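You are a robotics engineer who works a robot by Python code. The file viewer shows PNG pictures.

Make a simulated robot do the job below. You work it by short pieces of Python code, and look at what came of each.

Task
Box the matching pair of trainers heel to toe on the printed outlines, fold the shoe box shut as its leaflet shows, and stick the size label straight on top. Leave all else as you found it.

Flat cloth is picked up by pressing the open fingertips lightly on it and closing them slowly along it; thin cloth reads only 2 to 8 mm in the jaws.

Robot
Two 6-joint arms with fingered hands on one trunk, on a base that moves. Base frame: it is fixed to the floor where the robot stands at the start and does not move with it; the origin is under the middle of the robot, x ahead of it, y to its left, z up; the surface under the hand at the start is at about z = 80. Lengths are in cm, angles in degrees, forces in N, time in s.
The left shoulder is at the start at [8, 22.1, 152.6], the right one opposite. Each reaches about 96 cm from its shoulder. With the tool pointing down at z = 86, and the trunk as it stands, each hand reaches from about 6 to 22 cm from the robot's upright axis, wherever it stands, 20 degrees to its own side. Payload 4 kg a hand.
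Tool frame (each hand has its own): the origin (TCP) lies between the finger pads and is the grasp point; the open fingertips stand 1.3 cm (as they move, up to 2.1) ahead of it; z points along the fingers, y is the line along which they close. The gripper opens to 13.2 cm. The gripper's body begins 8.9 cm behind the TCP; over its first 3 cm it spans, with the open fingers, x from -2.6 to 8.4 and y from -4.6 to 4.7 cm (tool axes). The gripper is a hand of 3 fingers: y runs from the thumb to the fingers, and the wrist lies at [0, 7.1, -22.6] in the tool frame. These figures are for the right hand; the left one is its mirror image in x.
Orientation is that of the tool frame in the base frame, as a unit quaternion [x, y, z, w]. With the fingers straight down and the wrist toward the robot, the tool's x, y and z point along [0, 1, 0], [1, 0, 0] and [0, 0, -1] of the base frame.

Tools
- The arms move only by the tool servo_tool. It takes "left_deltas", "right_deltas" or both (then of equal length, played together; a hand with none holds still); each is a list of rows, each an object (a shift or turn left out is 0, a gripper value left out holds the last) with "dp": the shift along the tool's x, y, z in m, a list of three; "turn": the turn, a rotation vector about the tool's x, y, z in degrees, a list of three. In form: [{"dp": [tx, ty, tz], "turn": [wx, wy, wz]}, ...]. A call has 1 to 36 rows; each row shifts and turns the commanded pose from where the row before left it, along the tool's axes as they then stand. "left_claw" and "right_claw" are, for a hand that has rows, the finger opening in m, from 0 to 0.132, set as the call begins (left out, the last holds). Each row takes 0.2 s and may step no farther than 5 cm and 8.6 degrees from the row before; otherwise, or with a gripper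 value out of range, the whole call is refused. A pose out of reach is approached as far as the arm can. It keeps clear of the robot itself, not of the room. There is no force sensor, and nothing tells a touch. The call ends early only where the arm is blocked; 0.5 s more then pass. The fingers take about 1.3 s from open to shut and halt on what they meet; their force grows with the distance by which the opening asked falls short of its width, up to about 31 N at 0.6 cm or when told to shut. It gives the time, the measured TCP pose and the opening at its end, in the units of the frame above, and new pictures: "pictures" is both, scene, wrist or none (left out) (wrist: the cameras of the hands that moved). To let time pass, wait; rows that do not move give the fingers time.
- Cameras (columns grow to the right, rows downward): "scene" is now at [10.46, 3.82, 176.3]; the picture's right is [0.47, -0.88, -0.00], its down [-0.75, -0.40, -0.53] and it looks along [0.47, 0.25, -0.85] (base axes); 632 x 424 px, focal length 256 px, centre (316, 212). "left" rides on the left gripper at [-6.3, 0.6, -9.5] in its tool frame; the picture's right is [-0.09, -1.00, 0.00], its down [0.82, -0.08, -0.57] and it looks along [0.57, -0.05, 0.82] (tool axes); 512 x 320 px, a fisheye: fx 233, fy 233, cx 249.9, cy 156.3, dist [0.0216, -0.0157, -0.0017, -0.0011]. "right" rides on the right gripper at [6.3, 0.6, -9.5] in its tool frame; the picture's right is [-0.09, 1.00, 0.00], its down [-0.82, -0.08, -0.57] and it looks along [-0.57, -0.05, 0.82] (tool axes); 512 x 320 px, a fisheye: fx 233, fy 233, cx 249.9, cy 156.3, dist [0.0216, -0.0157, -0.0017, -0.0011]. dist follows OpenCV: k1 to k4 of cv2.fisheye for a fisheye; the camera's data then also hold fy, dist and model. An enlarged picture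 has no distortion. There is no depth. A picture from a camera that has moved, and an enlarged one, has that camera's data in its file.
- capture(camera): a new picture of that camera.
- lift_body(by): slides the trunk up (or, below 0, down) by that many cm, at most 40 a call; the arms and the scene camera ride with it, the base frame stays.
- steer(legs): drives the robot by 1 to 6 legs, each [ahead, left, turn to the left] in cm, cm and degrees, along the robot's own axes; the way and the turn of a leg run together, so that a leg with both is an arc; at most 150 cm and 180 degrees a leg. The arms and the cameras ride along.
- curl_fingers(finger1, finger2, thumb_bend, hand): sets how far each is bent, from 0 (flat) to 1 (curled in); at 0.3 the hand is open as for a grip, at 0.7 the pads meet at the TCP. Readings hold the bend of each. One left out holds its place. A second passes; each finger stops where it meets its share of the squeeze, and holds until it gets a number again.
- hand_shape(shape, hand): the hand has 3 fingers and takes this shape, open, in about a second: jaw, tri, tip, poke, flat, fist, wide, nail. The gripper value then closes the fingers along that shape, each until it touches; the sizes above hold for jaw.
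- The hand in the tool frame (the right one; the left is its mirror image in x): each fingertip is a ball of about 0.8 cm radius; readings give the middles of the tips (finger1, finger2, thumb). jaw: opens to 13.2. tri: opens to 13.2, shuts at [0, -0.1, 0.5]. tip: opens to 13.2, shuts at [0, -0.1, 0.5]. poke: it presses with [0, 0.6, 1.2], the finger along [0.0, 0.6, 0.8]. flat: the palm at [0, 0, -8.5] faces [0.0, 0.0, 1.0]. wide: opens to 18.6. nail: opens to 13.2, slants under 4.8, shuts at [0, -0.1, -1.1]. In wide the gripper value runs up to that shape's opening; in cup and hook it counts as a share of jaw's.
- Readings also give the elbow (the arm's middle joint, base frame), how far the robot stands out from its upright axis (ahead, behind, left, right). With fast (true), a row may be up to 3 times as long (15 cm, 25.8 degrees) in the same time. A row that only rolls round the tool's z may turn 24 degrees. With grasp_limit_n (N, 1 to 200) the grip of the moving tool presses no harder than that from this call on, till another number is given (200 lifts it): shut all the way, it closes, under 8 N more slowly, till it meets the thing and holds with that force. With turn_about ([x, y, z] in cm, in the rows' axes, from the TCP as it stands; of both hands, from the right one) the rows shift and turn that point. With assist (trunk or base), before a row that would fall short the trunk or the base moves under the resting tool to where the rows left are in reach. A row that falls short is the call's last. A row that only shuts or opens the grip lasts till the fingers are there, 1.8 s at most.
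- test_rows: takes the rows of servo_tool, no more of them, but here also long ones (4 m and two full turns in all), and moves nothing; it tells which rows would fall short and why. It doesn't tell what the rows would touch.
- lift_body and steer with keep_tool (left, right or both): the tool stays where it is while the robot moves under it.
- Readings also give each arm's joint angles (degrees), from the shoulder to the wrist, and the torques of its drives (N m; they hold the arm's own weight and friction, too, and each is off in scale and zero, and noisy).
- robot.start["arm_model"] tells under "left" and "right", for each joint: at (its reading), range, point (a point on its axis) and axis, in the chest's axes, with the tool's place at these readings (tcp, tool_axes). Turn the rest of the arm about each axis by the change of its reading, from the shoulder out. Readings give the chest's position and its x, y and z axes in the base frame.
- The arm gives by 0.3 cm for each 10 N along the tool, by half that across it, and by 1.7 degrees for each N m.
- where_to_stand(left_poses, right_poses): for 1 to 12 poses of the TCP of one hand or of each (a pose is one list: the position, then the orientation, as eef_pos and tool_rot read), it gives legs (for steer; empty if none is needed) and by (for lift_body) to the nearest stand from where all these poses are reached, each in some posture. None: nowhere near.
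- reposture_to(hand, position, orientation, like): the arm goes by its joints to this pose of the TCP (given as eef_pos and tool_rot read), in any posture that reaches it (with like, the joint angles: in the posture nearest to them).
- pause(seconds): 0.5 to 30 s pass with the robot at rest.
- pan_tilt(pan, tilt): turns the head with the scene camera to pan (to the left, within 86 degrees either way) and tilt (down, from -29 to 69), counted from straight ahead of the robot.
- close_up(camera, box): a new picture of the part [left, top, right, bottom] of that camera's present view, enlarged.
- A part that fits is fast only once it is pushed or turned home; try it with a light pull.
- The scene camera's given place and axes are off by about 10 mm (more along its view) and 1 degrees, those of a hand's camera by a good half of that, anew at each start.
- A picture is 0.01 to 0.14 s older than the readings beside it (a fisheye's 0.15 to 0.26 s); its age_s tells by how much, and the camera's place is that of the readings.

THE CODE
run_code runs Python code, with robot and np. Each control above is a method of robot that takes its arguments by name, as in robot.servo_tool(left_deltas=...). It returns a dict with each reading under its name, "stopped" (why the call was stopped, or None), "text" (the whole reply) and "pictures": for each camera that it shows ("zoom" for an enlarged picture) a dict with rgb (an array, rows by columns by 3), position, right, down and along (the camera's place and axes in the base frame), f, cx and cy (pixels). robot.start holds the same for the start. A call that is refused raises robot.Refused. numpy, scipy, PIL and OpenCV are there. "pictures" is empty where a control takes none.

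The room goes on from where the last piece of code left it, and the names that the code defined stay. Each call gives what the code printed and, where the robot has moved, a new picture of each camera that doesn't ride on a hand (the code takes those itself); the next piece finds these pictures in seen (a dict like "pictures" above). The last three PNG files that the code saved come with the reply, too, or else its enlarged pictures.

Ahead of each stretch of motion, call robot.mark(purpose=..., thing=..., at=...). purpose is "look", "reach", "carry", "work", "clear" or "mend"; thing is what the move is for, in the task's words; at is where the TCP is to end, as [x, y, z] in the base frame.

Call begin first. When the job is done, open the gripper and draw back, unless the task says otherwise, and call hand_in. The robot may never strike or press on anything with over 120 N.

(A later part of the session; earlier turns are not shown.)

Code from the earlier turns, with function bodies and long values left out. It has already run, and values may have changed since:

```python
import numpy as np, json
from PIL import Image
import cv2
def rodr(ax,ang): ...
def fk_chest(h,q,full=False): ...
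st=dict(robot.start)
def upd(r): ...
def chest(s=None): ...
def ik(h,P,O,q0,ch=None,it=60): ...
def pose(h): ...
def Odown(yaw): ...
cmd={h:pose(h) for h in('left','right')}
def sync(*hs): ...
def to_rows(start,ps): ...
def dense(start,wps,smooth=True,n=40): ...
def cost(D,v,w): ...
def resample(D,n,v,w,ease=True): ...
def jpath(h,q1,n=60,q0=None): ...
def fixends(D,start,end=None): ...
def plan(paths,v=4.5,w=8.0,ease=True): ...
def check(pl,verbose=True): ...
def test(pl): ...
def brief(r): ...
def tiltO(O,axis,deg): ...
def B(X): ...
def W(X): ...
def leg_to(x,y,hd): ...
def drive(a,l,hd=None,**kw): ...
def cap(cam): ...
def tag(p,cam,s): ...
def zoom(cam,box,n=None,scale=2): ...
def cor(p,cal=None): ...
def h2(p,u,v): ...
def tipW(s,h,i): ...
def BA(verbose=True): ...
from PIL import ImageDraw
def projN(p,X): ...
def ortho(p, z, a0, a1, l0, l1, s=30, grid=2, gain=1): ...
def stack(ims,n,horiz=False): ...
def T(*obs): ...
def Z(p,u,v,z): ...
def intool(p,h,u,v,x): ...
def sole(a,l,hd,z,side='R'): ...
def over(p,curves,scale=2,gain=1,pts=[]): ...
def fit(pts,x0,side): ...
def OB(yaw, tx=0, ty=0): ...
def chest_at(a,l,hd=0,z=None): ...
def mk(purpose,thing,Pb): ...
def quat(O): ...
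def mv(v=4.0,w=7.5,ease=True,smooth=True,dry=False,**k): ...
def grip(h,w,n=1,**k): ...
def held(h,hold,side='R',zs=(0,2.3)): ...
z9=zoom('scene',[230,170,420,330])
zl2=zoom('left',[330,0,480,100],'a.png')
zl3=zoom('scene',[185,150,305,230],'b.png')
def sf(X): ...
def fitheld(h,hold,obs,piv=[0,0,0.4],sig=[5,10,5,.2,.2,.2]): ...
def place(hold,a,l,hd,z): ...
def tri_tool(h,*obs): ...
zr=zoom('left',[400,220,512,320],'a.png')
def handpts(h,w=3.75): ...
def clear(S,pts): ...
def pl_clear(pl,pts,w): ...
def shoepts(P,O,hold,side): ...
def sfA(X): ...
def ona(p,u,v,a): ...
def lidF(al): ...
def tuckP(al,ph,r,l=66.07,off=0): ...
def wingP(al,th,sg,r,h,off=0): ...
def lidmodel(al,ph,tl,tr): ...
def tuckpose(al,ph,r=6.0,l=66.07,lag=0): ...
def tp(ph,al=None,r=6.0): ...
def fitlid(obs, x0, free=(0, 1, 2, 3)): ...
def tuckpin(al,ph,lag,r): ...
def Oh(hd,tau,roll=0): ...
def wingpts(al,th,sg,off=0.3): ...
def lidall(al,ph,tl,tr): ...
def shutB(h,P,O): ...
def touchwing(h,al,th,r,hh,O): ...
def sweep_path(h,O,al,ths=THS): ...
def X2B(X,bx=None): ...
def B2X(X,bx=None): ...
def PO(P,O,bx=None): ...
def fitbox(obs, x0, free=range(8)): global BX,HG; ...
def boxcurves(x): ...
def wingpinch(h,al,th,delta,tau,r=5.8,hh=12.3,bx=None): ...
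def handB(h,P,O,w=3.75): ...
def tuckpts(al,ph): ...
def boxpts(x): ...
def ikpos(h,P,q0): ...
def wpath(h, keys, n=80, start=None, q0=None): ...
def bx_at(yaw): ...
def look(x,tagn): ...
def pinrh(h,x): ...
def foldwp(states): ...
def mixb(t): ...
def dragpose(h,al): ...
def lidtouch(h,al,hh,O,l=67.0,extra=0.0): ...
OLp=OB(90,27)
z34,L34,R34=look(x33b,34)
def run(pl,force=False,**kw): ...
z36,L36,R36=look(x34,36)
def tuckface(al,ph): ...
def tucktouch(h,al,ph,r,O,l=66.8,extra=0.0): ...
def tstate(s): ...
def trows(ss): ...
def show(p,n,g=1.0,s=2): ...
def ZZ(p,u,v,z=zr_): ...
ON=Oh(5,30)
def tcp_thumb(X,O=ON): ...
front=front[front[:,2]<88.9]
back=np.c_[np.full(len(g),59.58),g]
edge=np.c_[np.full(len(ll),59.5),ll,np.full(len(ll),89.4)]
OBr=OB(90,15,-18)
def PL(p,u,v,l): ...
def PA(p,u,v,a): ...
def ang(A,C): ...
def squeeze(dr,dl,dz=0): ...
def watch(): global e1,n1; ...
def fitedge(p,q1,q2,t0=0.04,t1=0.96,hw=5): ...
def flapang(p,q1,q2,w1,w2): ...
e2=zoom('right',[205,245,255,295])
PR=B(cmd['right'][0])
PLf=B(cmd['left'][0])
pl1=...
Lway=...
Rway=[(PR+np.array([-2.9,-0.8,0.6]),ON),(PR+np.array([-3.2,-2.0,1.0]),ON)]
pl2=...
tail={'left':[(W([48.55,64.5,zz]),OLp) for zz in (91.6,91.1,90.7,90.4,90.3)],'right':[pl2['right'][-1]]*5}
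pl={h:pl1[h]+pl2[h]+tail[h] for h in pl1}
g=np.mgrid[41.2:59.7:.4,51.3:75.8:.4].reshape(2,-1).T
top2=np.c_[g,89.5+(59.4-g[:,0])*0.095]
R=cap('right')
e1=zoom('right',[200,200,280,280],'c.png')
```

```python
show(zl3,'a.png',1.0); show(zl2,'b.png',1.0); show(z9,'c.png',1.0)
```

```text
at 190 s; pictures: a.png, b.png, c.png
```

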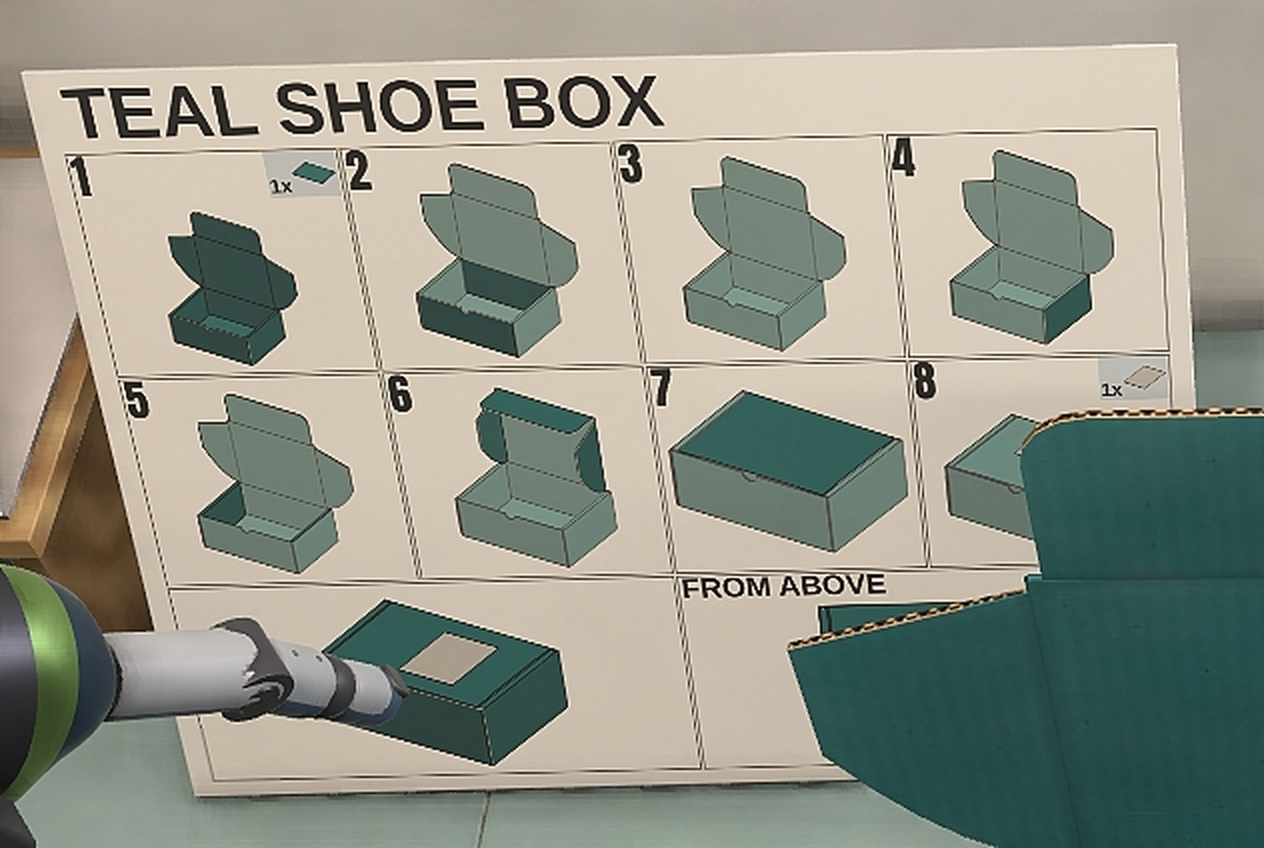

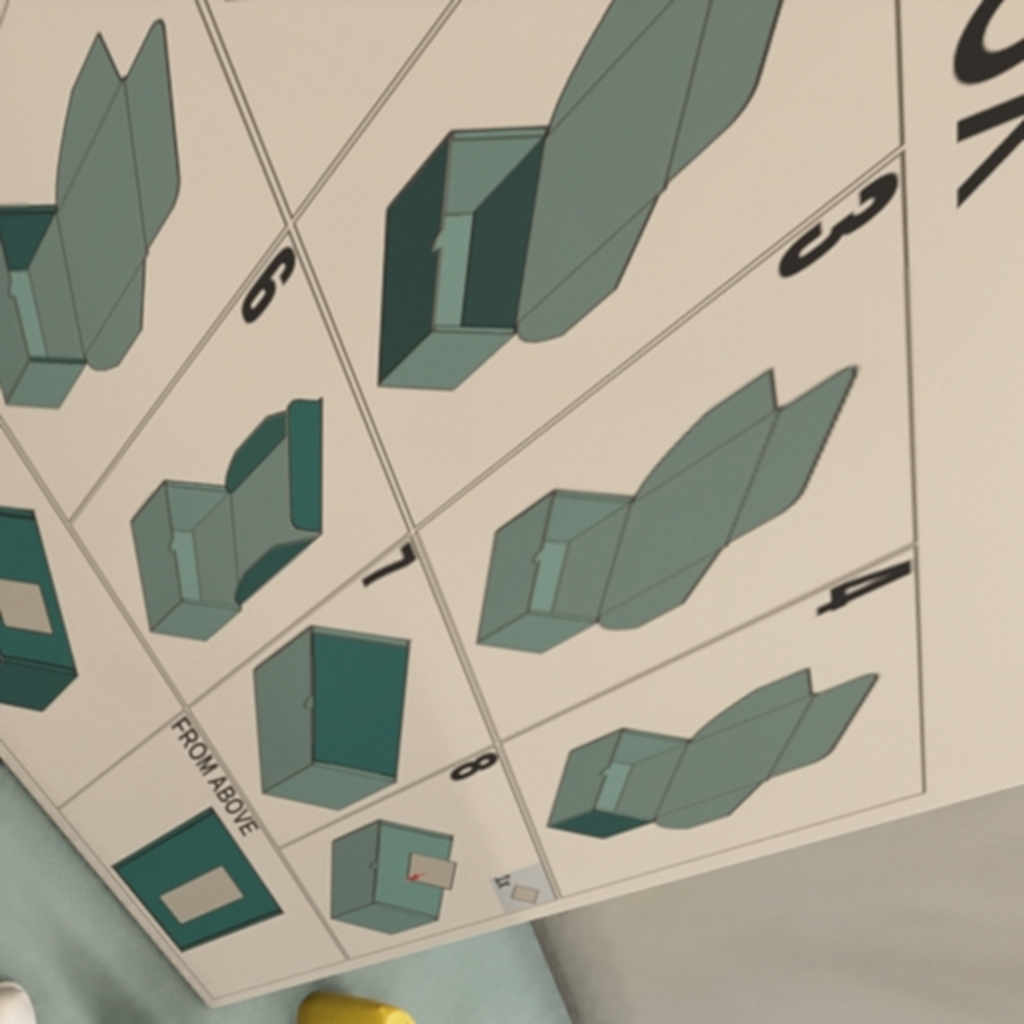

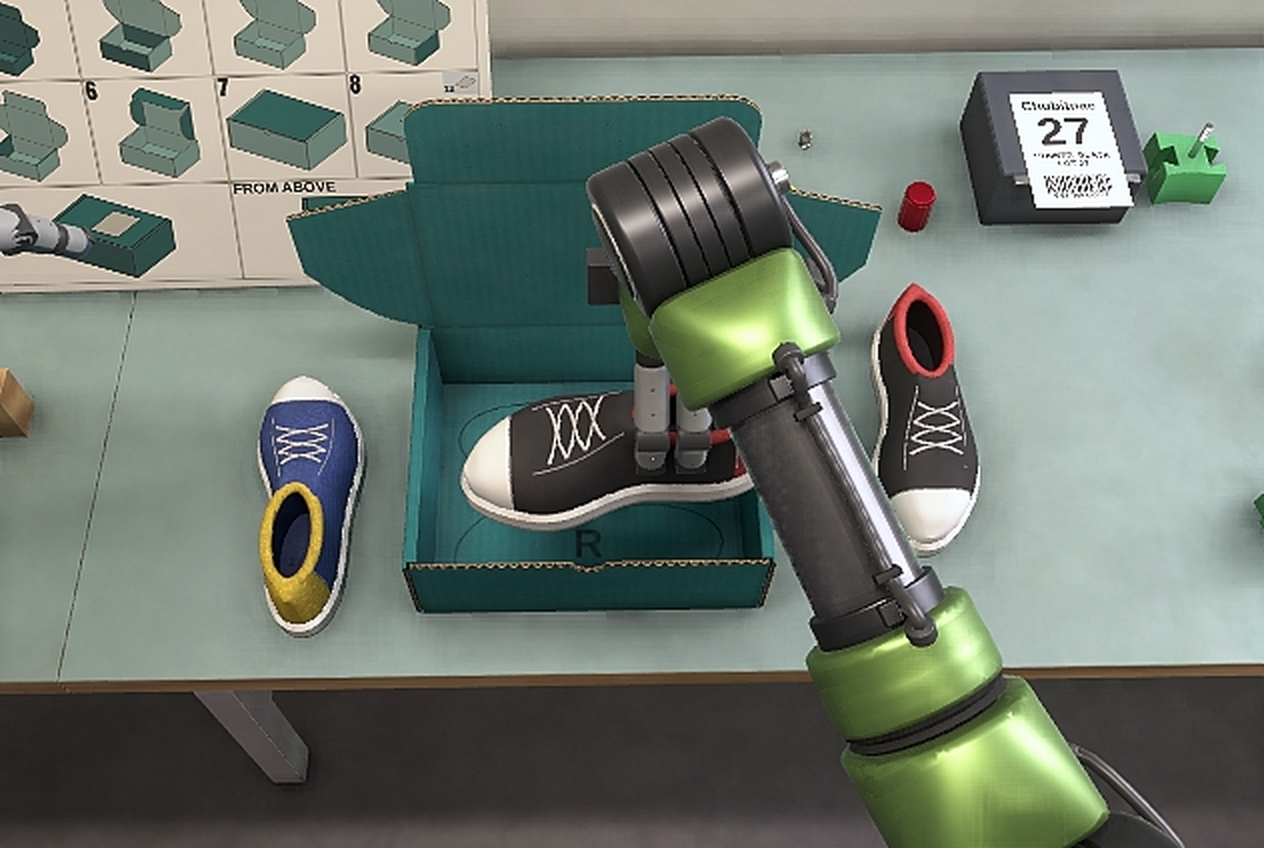

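```python
src=np.float32([(212,807),(283,912),(182,951),(113,866)]); Wb,Db=24.35,18.5; s=36
dst=np.float32([(2,2),(2+Wb,2),(2+Wb,2+Db),(2,2+Db)])*s
Hm=cv2.getPerspectiveTransform(src/2-0.5,dst)
im=cv2.warpPerspective(zl2['rgb'],Hm,(int((Wb+4)*s),int((Db+4)*s)),flags=cv2.INTER_CUBIC); Image.fromarray(im).save('a.png')
q=cv2.perspectiveTransform((np.float32([[(222,866),(244,897),(182,924),(160,898)]])/2-0.5),Hm)[0]/s-2; print(q,q.mean(0)-[Wb/2,Db/2])
src=np.float32([(276,277),(436,274),(442,379),(287,383)])
Hm2=cv2.getPerspectiveTransform(src/2-0.5,dst)
im=cv2.warpPerspective(z36['rgb'],Hm2,(int((Wb+4)*s),int((Db+4)*s)),flags=cv2.INTER_CUBIC); Image.fromarray(im).save('b.png')
show(z34,'c.png')
```

```text
[[10.5   3.64]
 [18.18  3.62]
 [18.23 15.1 ]
 [10.76 15.32]] [2.24 0.17]
at 190 s; pictures: a.png, b.png, c.png
```

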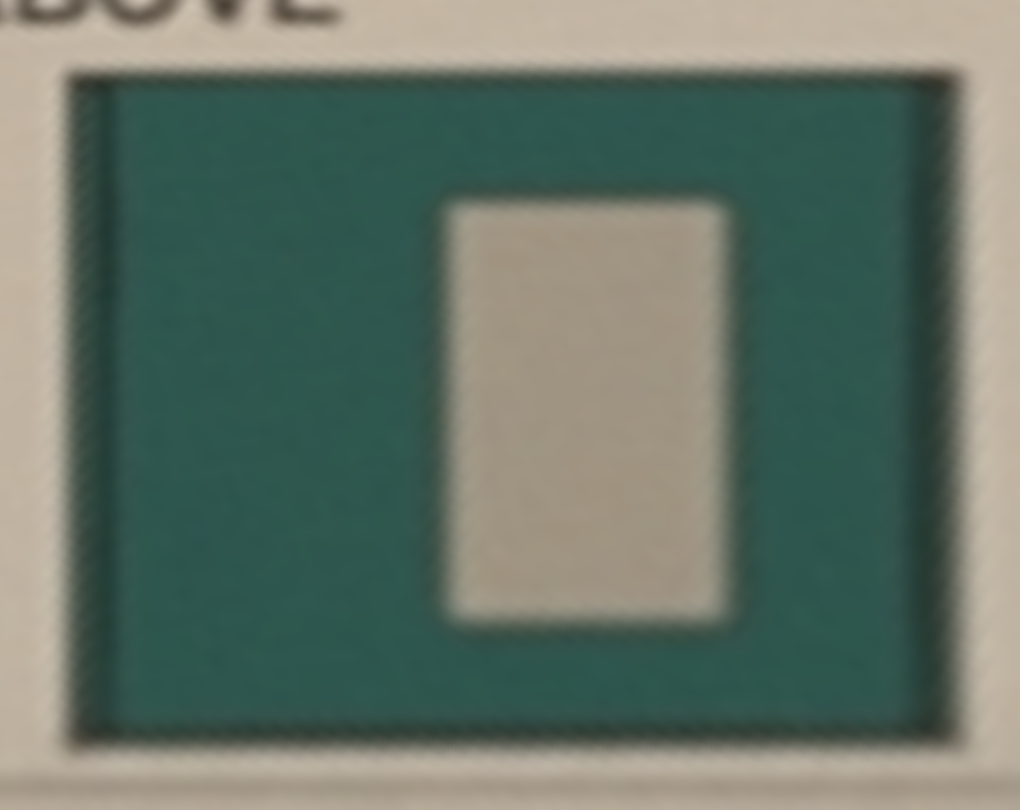

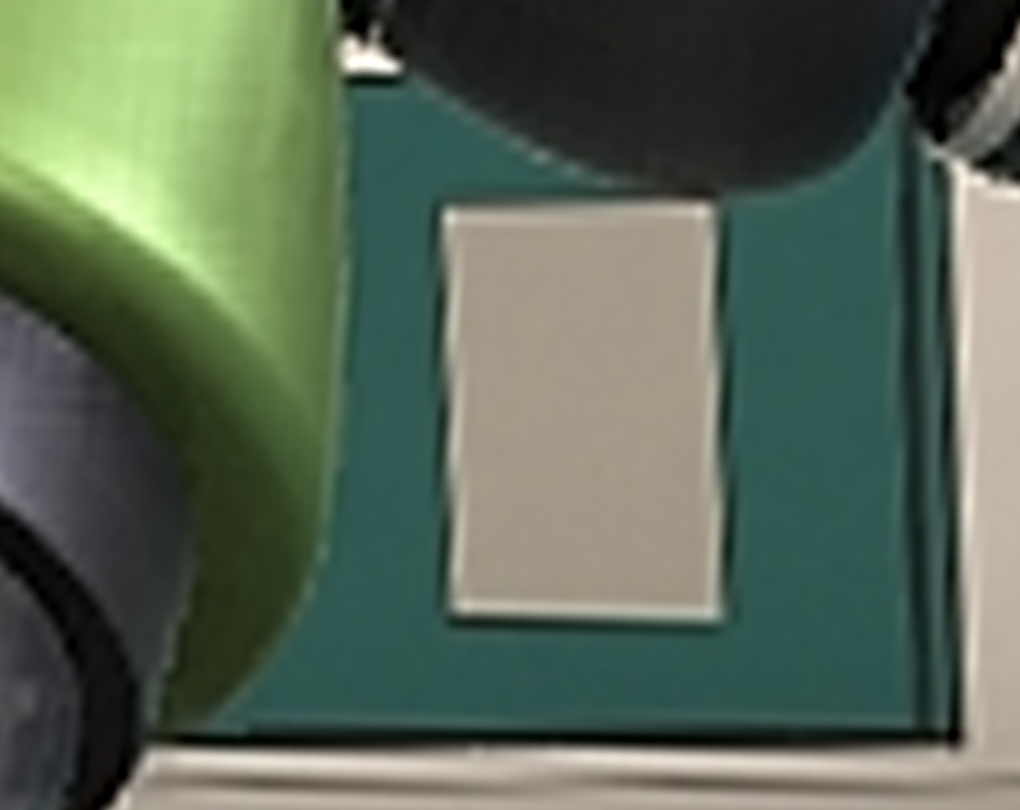

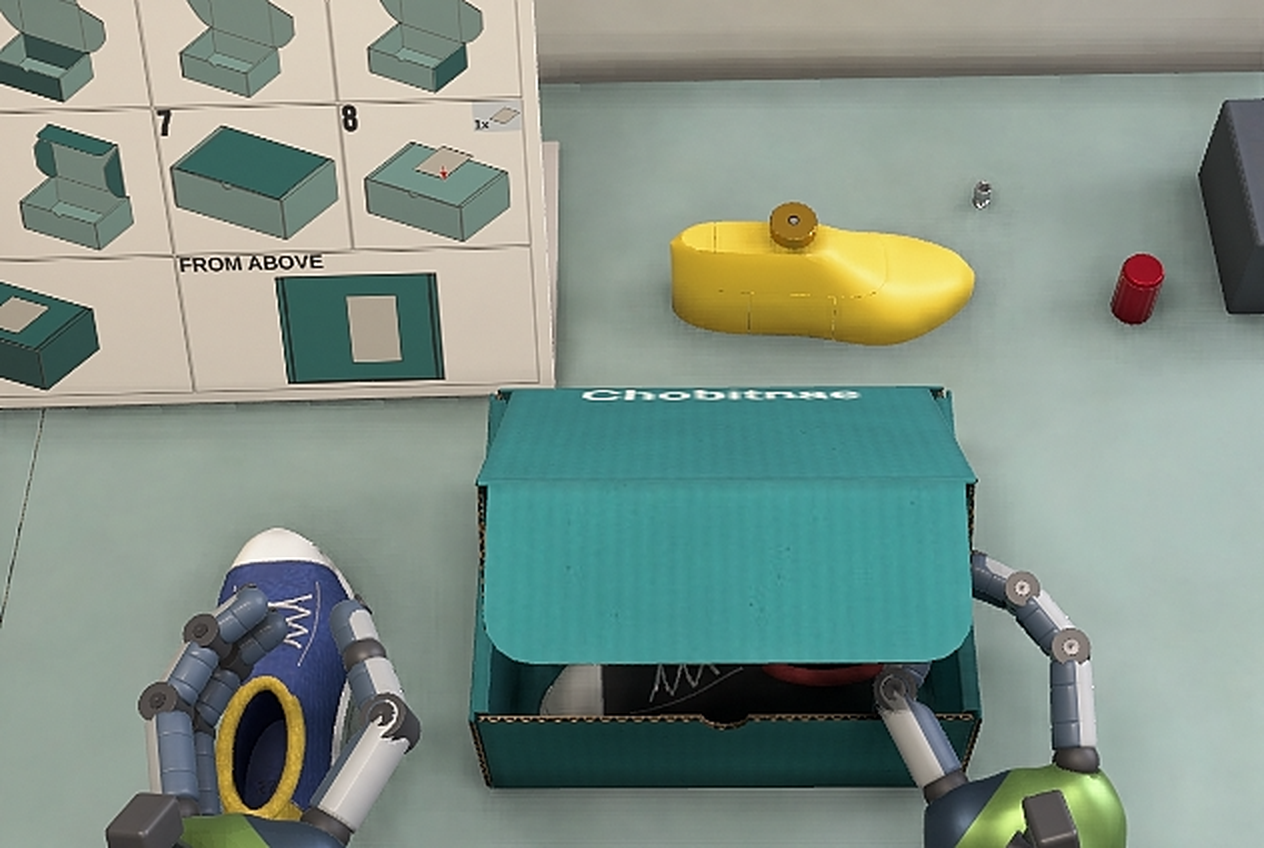

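```python
OP=Oh(0,15)
Rway=[([38.6,54,95.5],Oh(3,28)),([43,40,95],Oh(1,23)),([53,29.5,91.8],Oh(0,17)),([60.5,26.9,89.3],OP)]
Lway=[([48.6,64.7,92.2],OLp),([50,67,94.6],OLp),([52,69.5,95.5],OLp)]
pl=mv(left=Lway,right=Rway,v=4.2,dry=True)
boxP=np.r_[np.c_[g,np.full(len(g),89.5)],front+[-0.5,0,0.5]]
print([clear(handB('right',B(p),o,4.5),boxP)[0] for p,o in pl['right']])
print([round((lambda S:(S[:,2]-S[:,3]).min())(handB('right',B(p),o,4.5)),1) for p,o in pl['right']])
```

```text
left rows 13 ik err 0.01 margin 27.7 max dq 1.8 q end [ -1.  18.   0.  68.  67. -87.  87.]
right rows 13 ik err 0.0 margin 33.5 max dq 10.9 q end [ 23.   9.   0.  62.  20. -41. -35.]
every row is in reach
left fingertips at the last pose, as now bent (base frame): [[29.7, 82.2, 95.2], [27.3, 81.5, 95.2], [28.5, 81.9, 95.5]]
right fingertips at the last pose, as now bent (base frame): [[50.4, 45.5, 92.4], [51.1, 43.2, 92.3], [49.0, 43.8, 85.9]]
[2.83, 3.65, 3.81, 4.15, 6.43, 9.46, 11.15, 11.6, 12.4, 13.21, 13.94, 14.7, 15.11]
[np.float64(91.1), np.float64(91.7), np.float64(91.8), np.float64(91.6), np.float64(91.4), np.float64(91.2), np.float64(90.7), np.float64(89.8), np.float64(88.8), np.float64(87.6), np.float64(86.4), np.float64(85.1), np.float64(84.5)]
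at 190 s; pictures: scene
```

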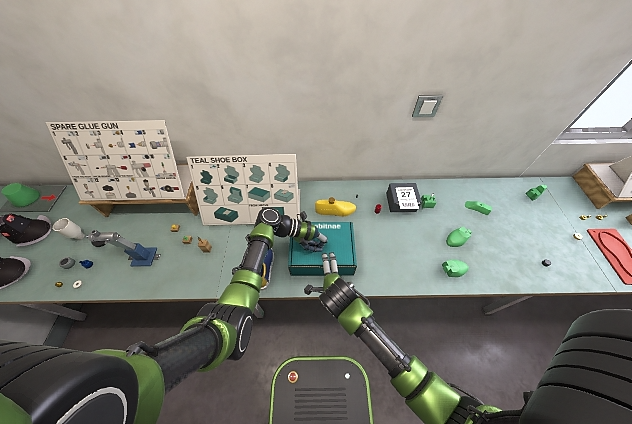

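```python
Rprev=cap('right'); 
mk('reach','size label',[60.5,26.9,89.3])
r=run(pl,right_claw=0.03)
R=cap('right'); show(R,'a.png',1.0)
zd=zoom('right',[170,20,370,220],'b.png')
zs=zoom('scene',[275,175,435,284],'c.png')
print(st['right_fingertips'])
```

```text
t 193.3 stopped None | l: [28.49 81.96 95.45] err [ 0.1  -0.07 -0.05] 0.3deg w 0.0 | r: [49.49 43.97 89.21] err [ 0.04 -0.06 -0.09] 0.4deg w 2.93 | chest z 152.74
[[1.21, 2.29, 0.5], [-1.22, 2.32, 0.48], [0.03, -2.41, 0.43]]
at 193 s; pictures: scene, a.png, b.png, c.png
```

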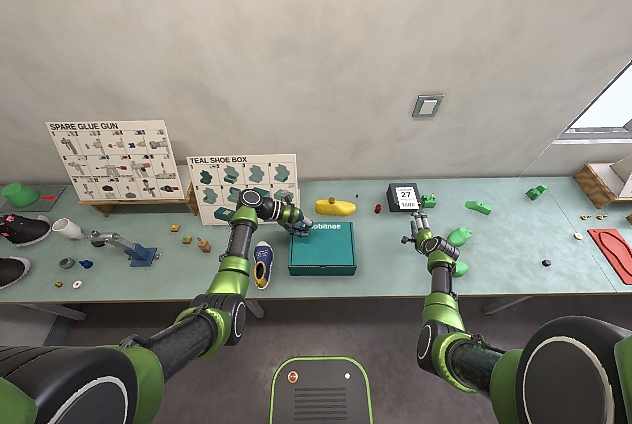

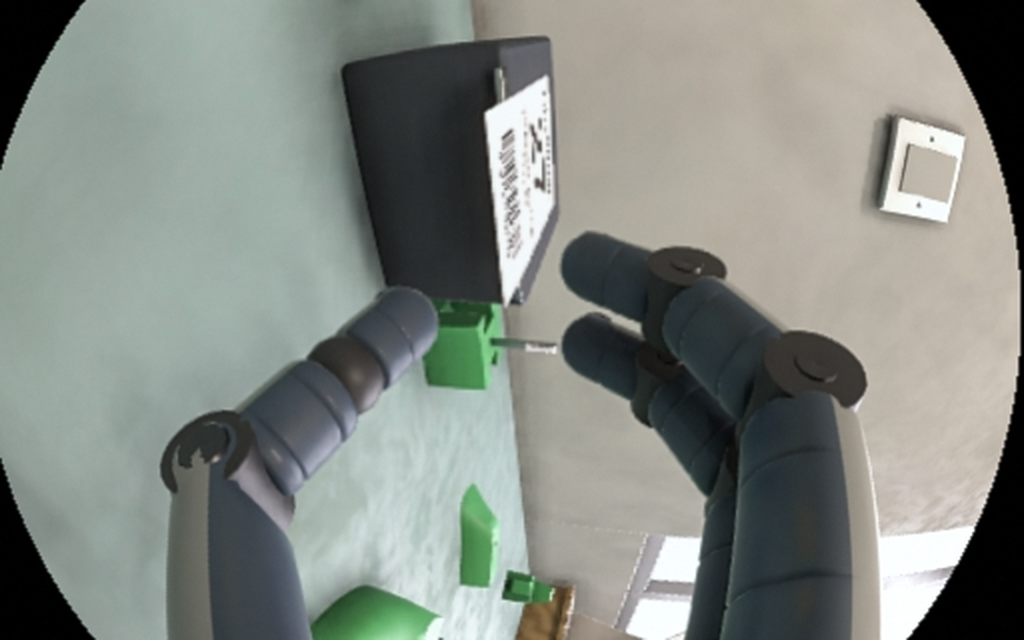

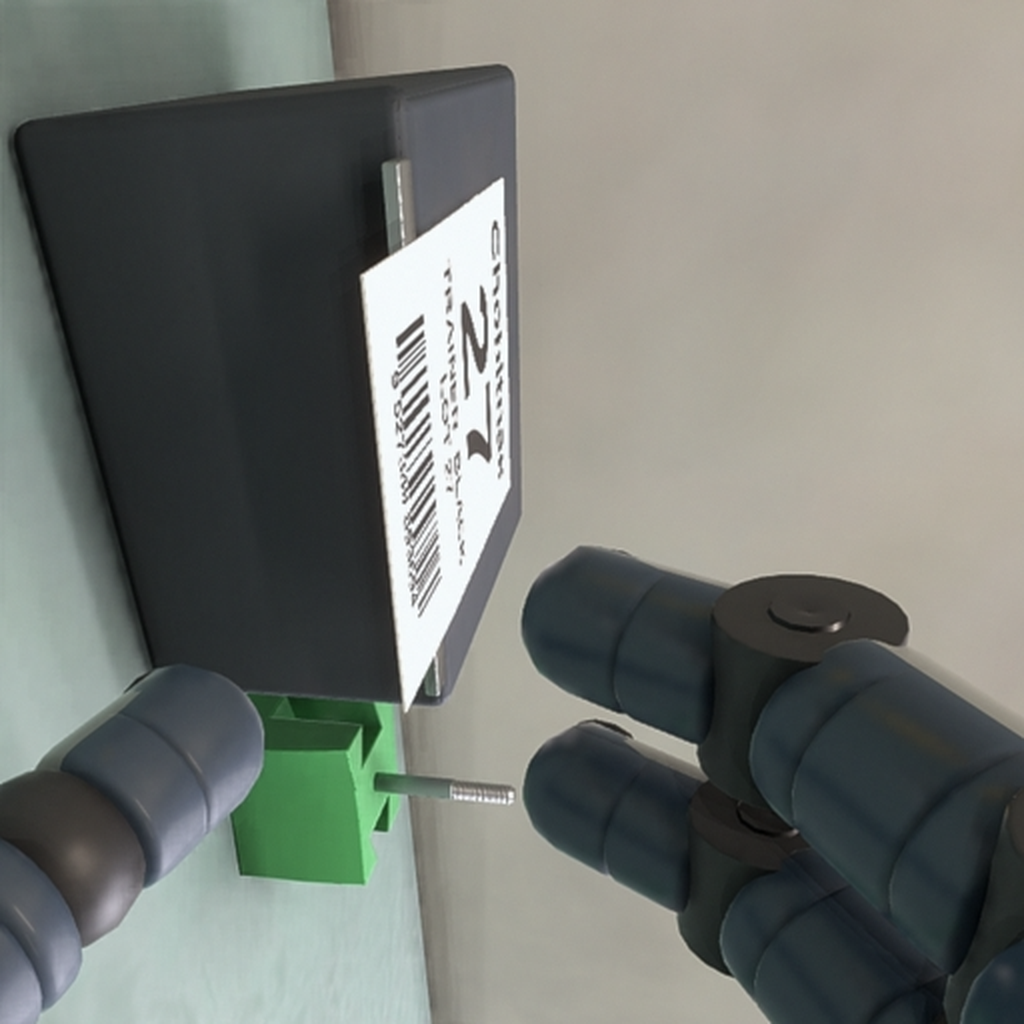

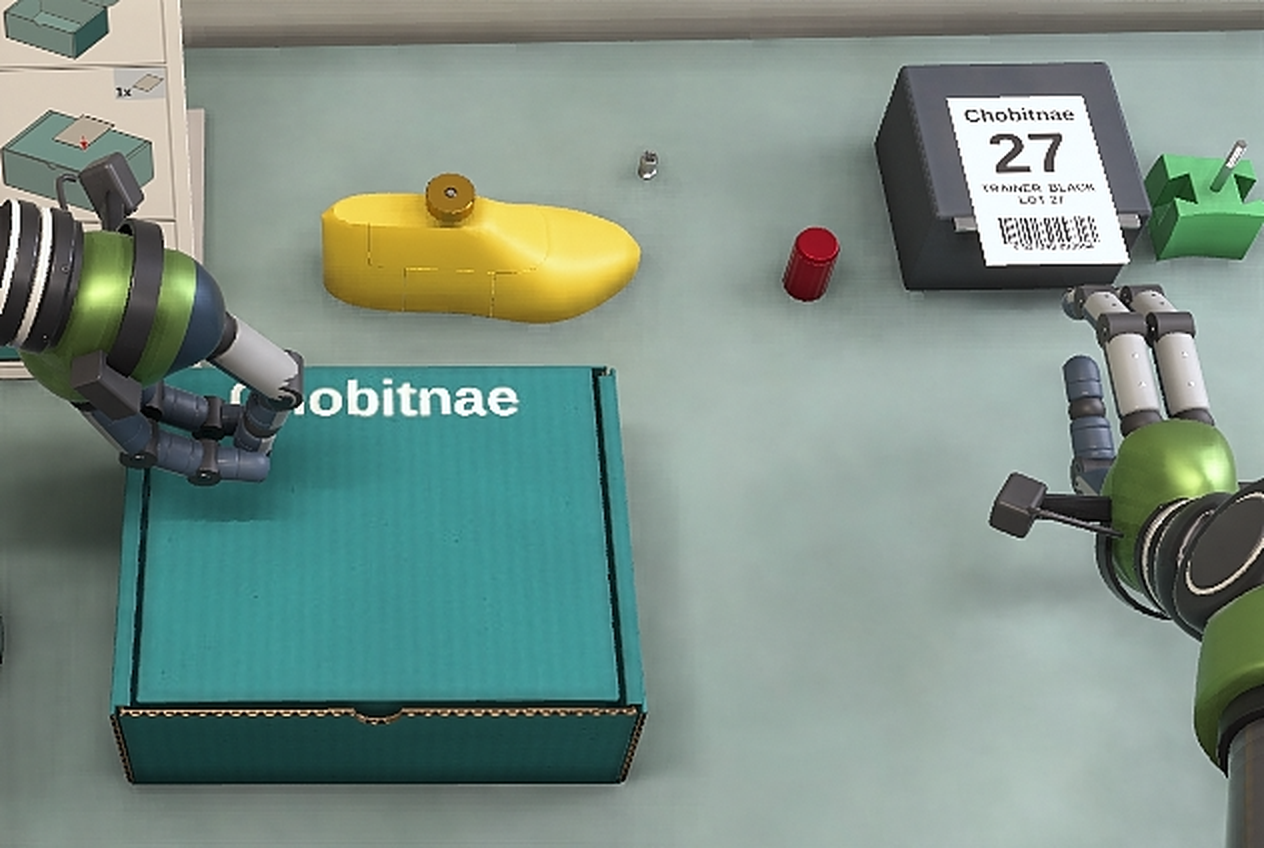

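```python
zl=zoom('scene',[375,178,435,218],'c.png')
obs={'FL':((360,274),(539,654)),'FR':((405,712),(924,647)),'BL':((503,178),(434,207)),'BR':((511,503),(797,199)),'barL':((396,161),(455,557)),'barR':((433,696),(953,549))}
for k,(a_,b_) in obs.items(): print(k,T(h2(zd,*a_),h2(zl,*b_)))
print(T(h2(zd,17,135),h2(zl,320,720)))
```

```text
FL (array([67.03, 30.42, 87.28]), [0.02, 0.02])
FR (array([66.9 , 22.71, 87.37]), [0.13, 0.13])
BL (array([78.28, 30.44, 87.49]), [0.0, 0.0])
BR (array([78.25, 22.52, 87.5 ]), [0.31, 0.31])
barL (array([69.38, 31.66, 87.33]), [0.03, 0.03])
barR (array([69.33, 21.5 , 87.28]), [0.15, 0.15])
(array([70.57, 32.45, 79.7 ]), [0.06, 0.06])
at 193 s; pictures: c.png
```

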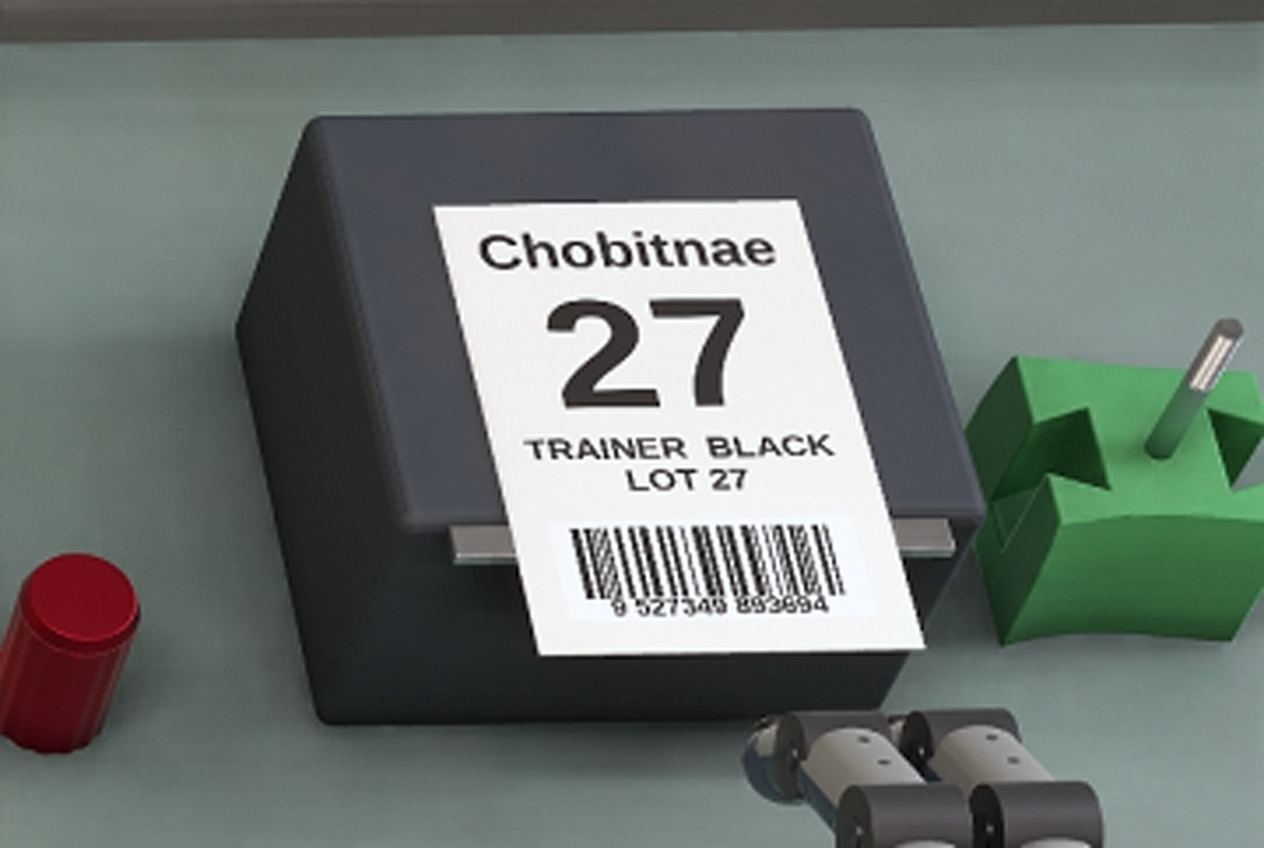

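```python
zt=zoom('scene',[390,195,440,235])
P,O=pose('right'); tips=[B(P+O@np.array(t)) for t in st['right_fingertips']]; print(np.round(tips,2))
im=over(zt,[],pts=tips); d=ImageDraw.Draw(im)
for X in tips:
    u,v=projN(cor(zt),W(X)); rr=0.8*zt['f']/np.linalg.norm(W(X)-zt['position'])*2; d.ellipse([2*u-rr,2*v-rr,2*u+rr,2*v+rr],outline=(255,255,0))
im.save('a.png')
im=over(zd,[],pts=tips); d=ImageDraw.Draw(im)
for X in tips:
    u,v=projN(cor(zd),W(X)); rr=0.8*zd['f']/np.linalg.norm(W(X)-zd['position'])*2; d.ellipse([2*u-rr,2*v-rr,2*u+rr,2*v+rr],outline=(255,255,0))
im.save('b.png')
```

```text
[[61.58 28.05 91.29]
 [61.58 25.62 91.34]
 [60.32 26.85 86.77]]
at 193 s; pictures: a.png, b.png
```

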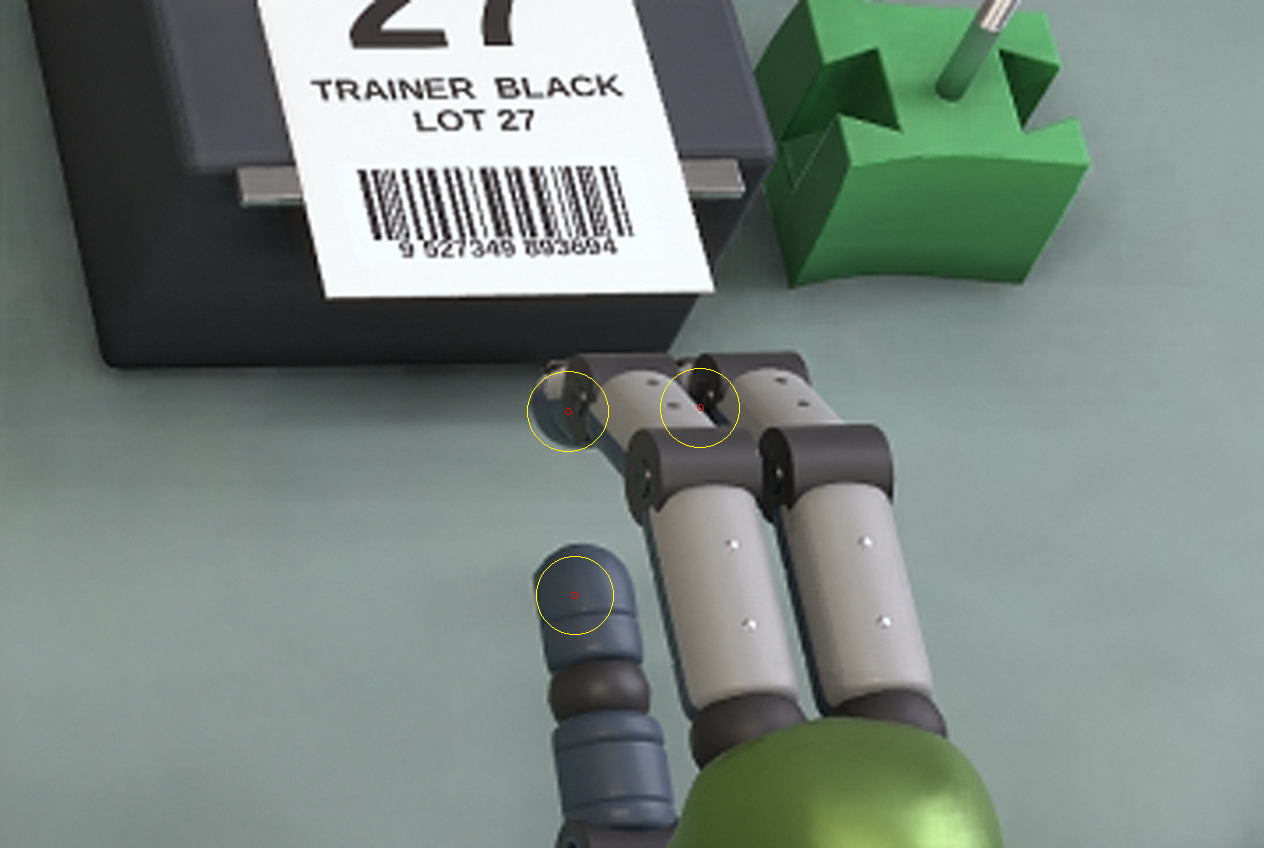

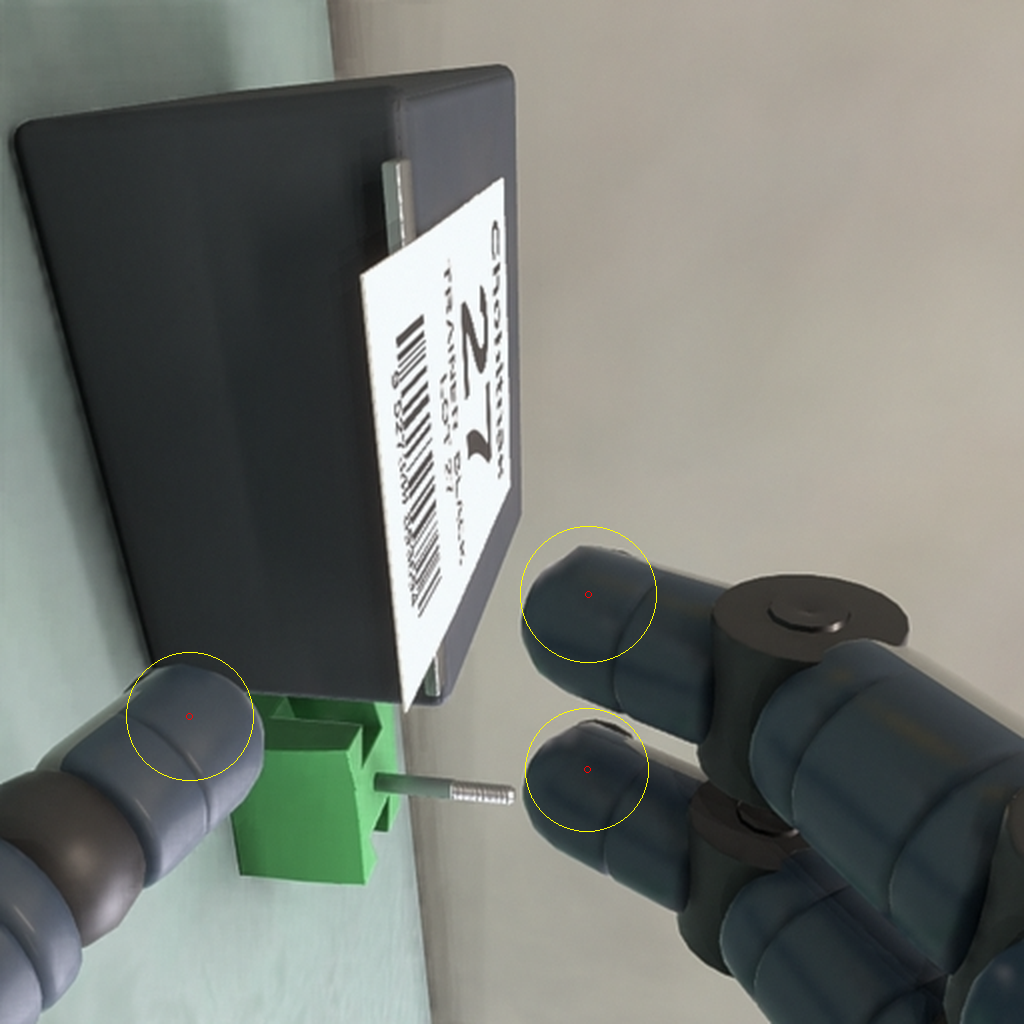

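```python
Pg=np.array([67.55,26.75,87.55])
mk('reach','size label',Pg)
r=mv(right=[([64.3,26.8,88.1],OP),(Pg,OP)],v=2.0)
r=grip('right',0.0,grasp_limit_n=10)
zd=zoom('right',[150,40,350,240],'a.png')
zl=zoom('scene',[375,178,445,225],'b.png')
```

```text
t 195.3 stopped None | l: [28.52 81.93 95.47] err [ 0.13 -0.1  -0.03] 0.3deg w 0.0 | r: [56.37 45.92 87.38] err [ 0.16 -0.11 -0.17] 0.3deg w 2.93 | chest z 152.63
t 197.1 stopped None | l: [28.51 81.92 95.47] err [ 0.12 -0.11 -0.03] 0.3deg w 0.0 | r: [56.34 45.93 87.41] err [ 0.13 -0.1  -0.14] 0.3deg w 0.01 | chest z 152.64
[[1.2, 0.84, 0.54], [-1.17, 0.77, 0.62], [0.04, -0.69, 0.44]] [0.7, 0.7, 0.7]
at 197 s; pictures: scene, a.png, b.png
```

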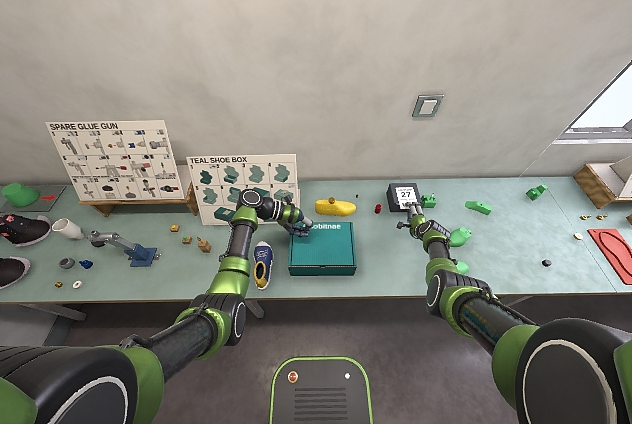

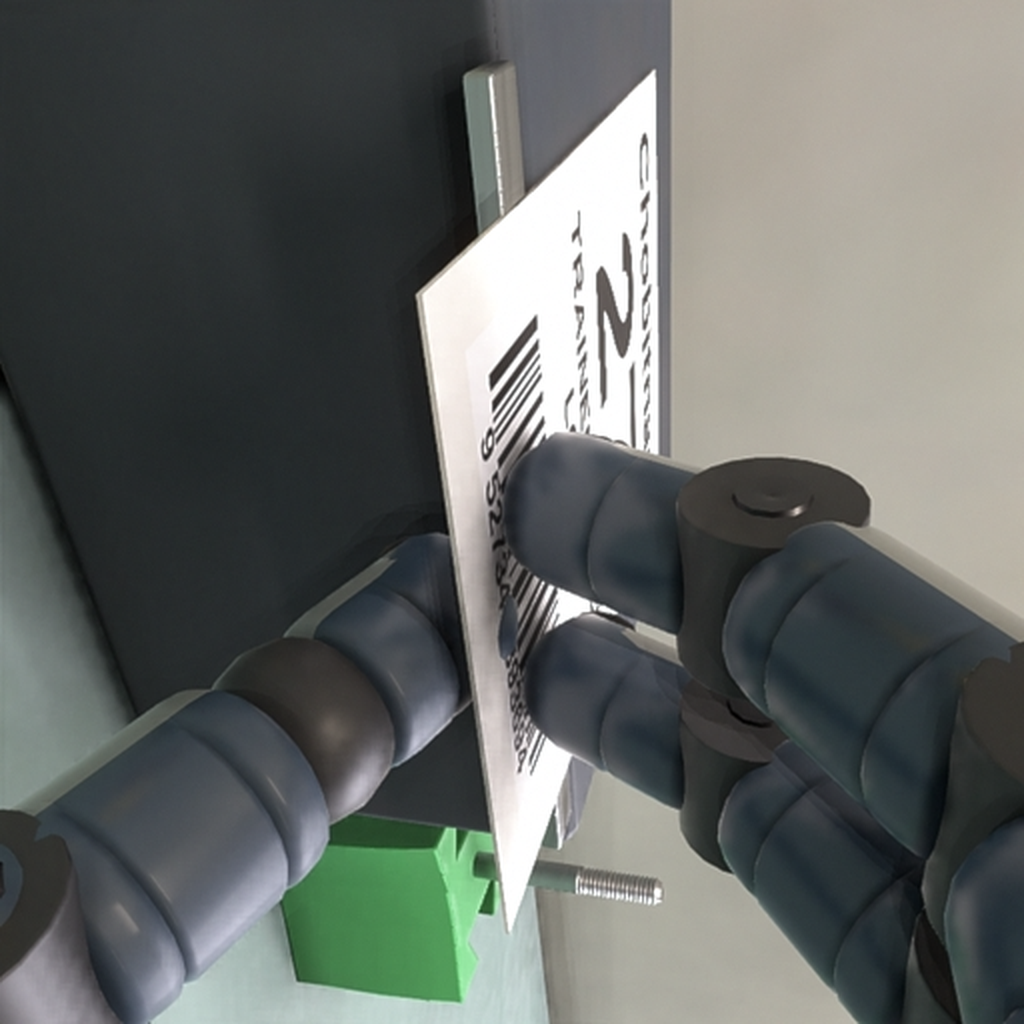

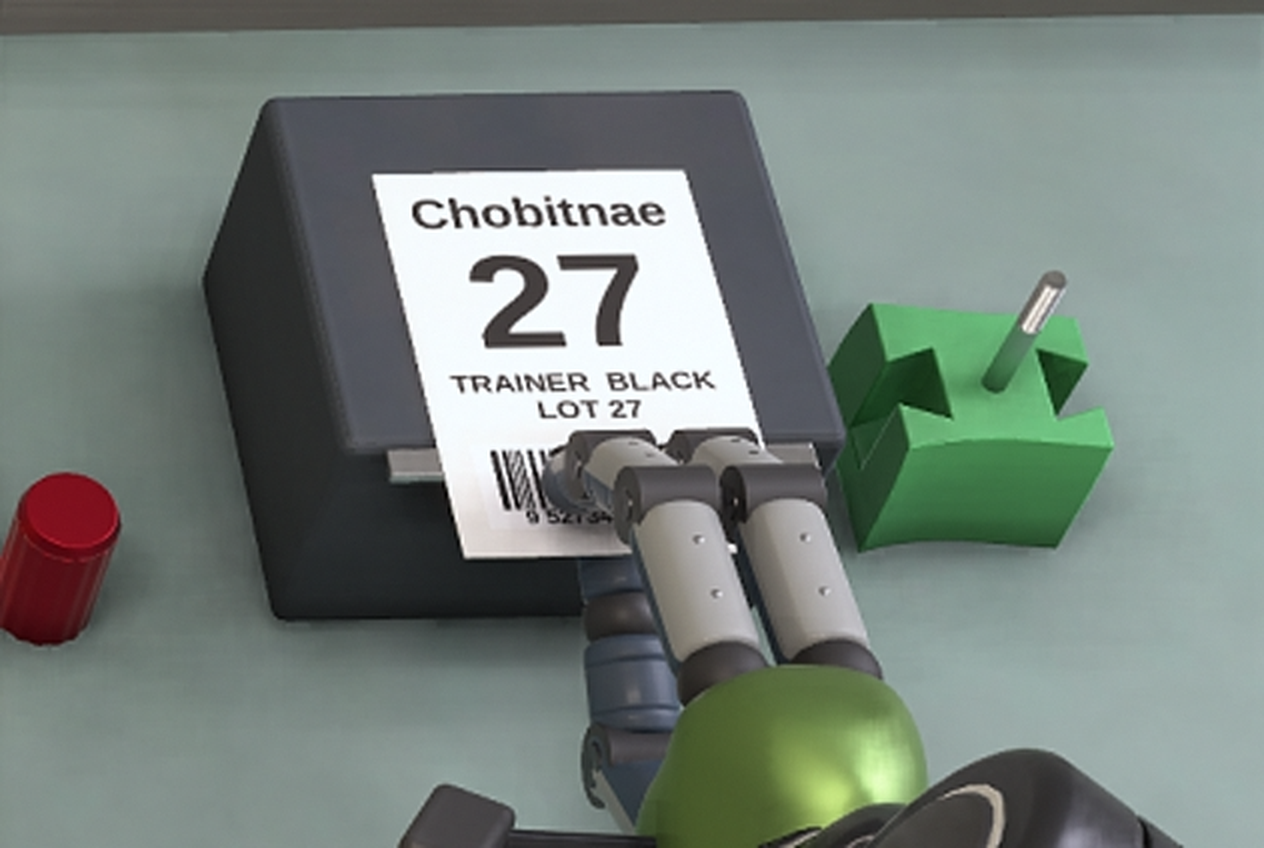

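```python
mk('carry','size label',[63.5,28,93.0])
r=mv(right=[([67.2,26.75,88.5],OP),([66.2,26.85,90.4],OP),([63.5,28,93.0],OP)],v=1.3)
print(st['right_fingertips'])
zd=zoom('right',[150,40,350,240],'a.png')
zl=zoom('scene',[365,175,455,235],'b.png')
```

```text
t 198.9 stopped None | l: [28.49 81.94 95.47] err [ 0.1  -0.09 -0.03] 0.3deg w 0.0 | r: [51.98 45.98 93.09] err [ 0.01 -0.01  0.09] 0.4deg w 0.01 | chest z 152.54
[[1.19, 0.88, 0.54], [-1.2, 0.71, 0.6], [-0.01, -0.42, 0.38]]
at 199 s; pictures: scene, a.png, b.png
```

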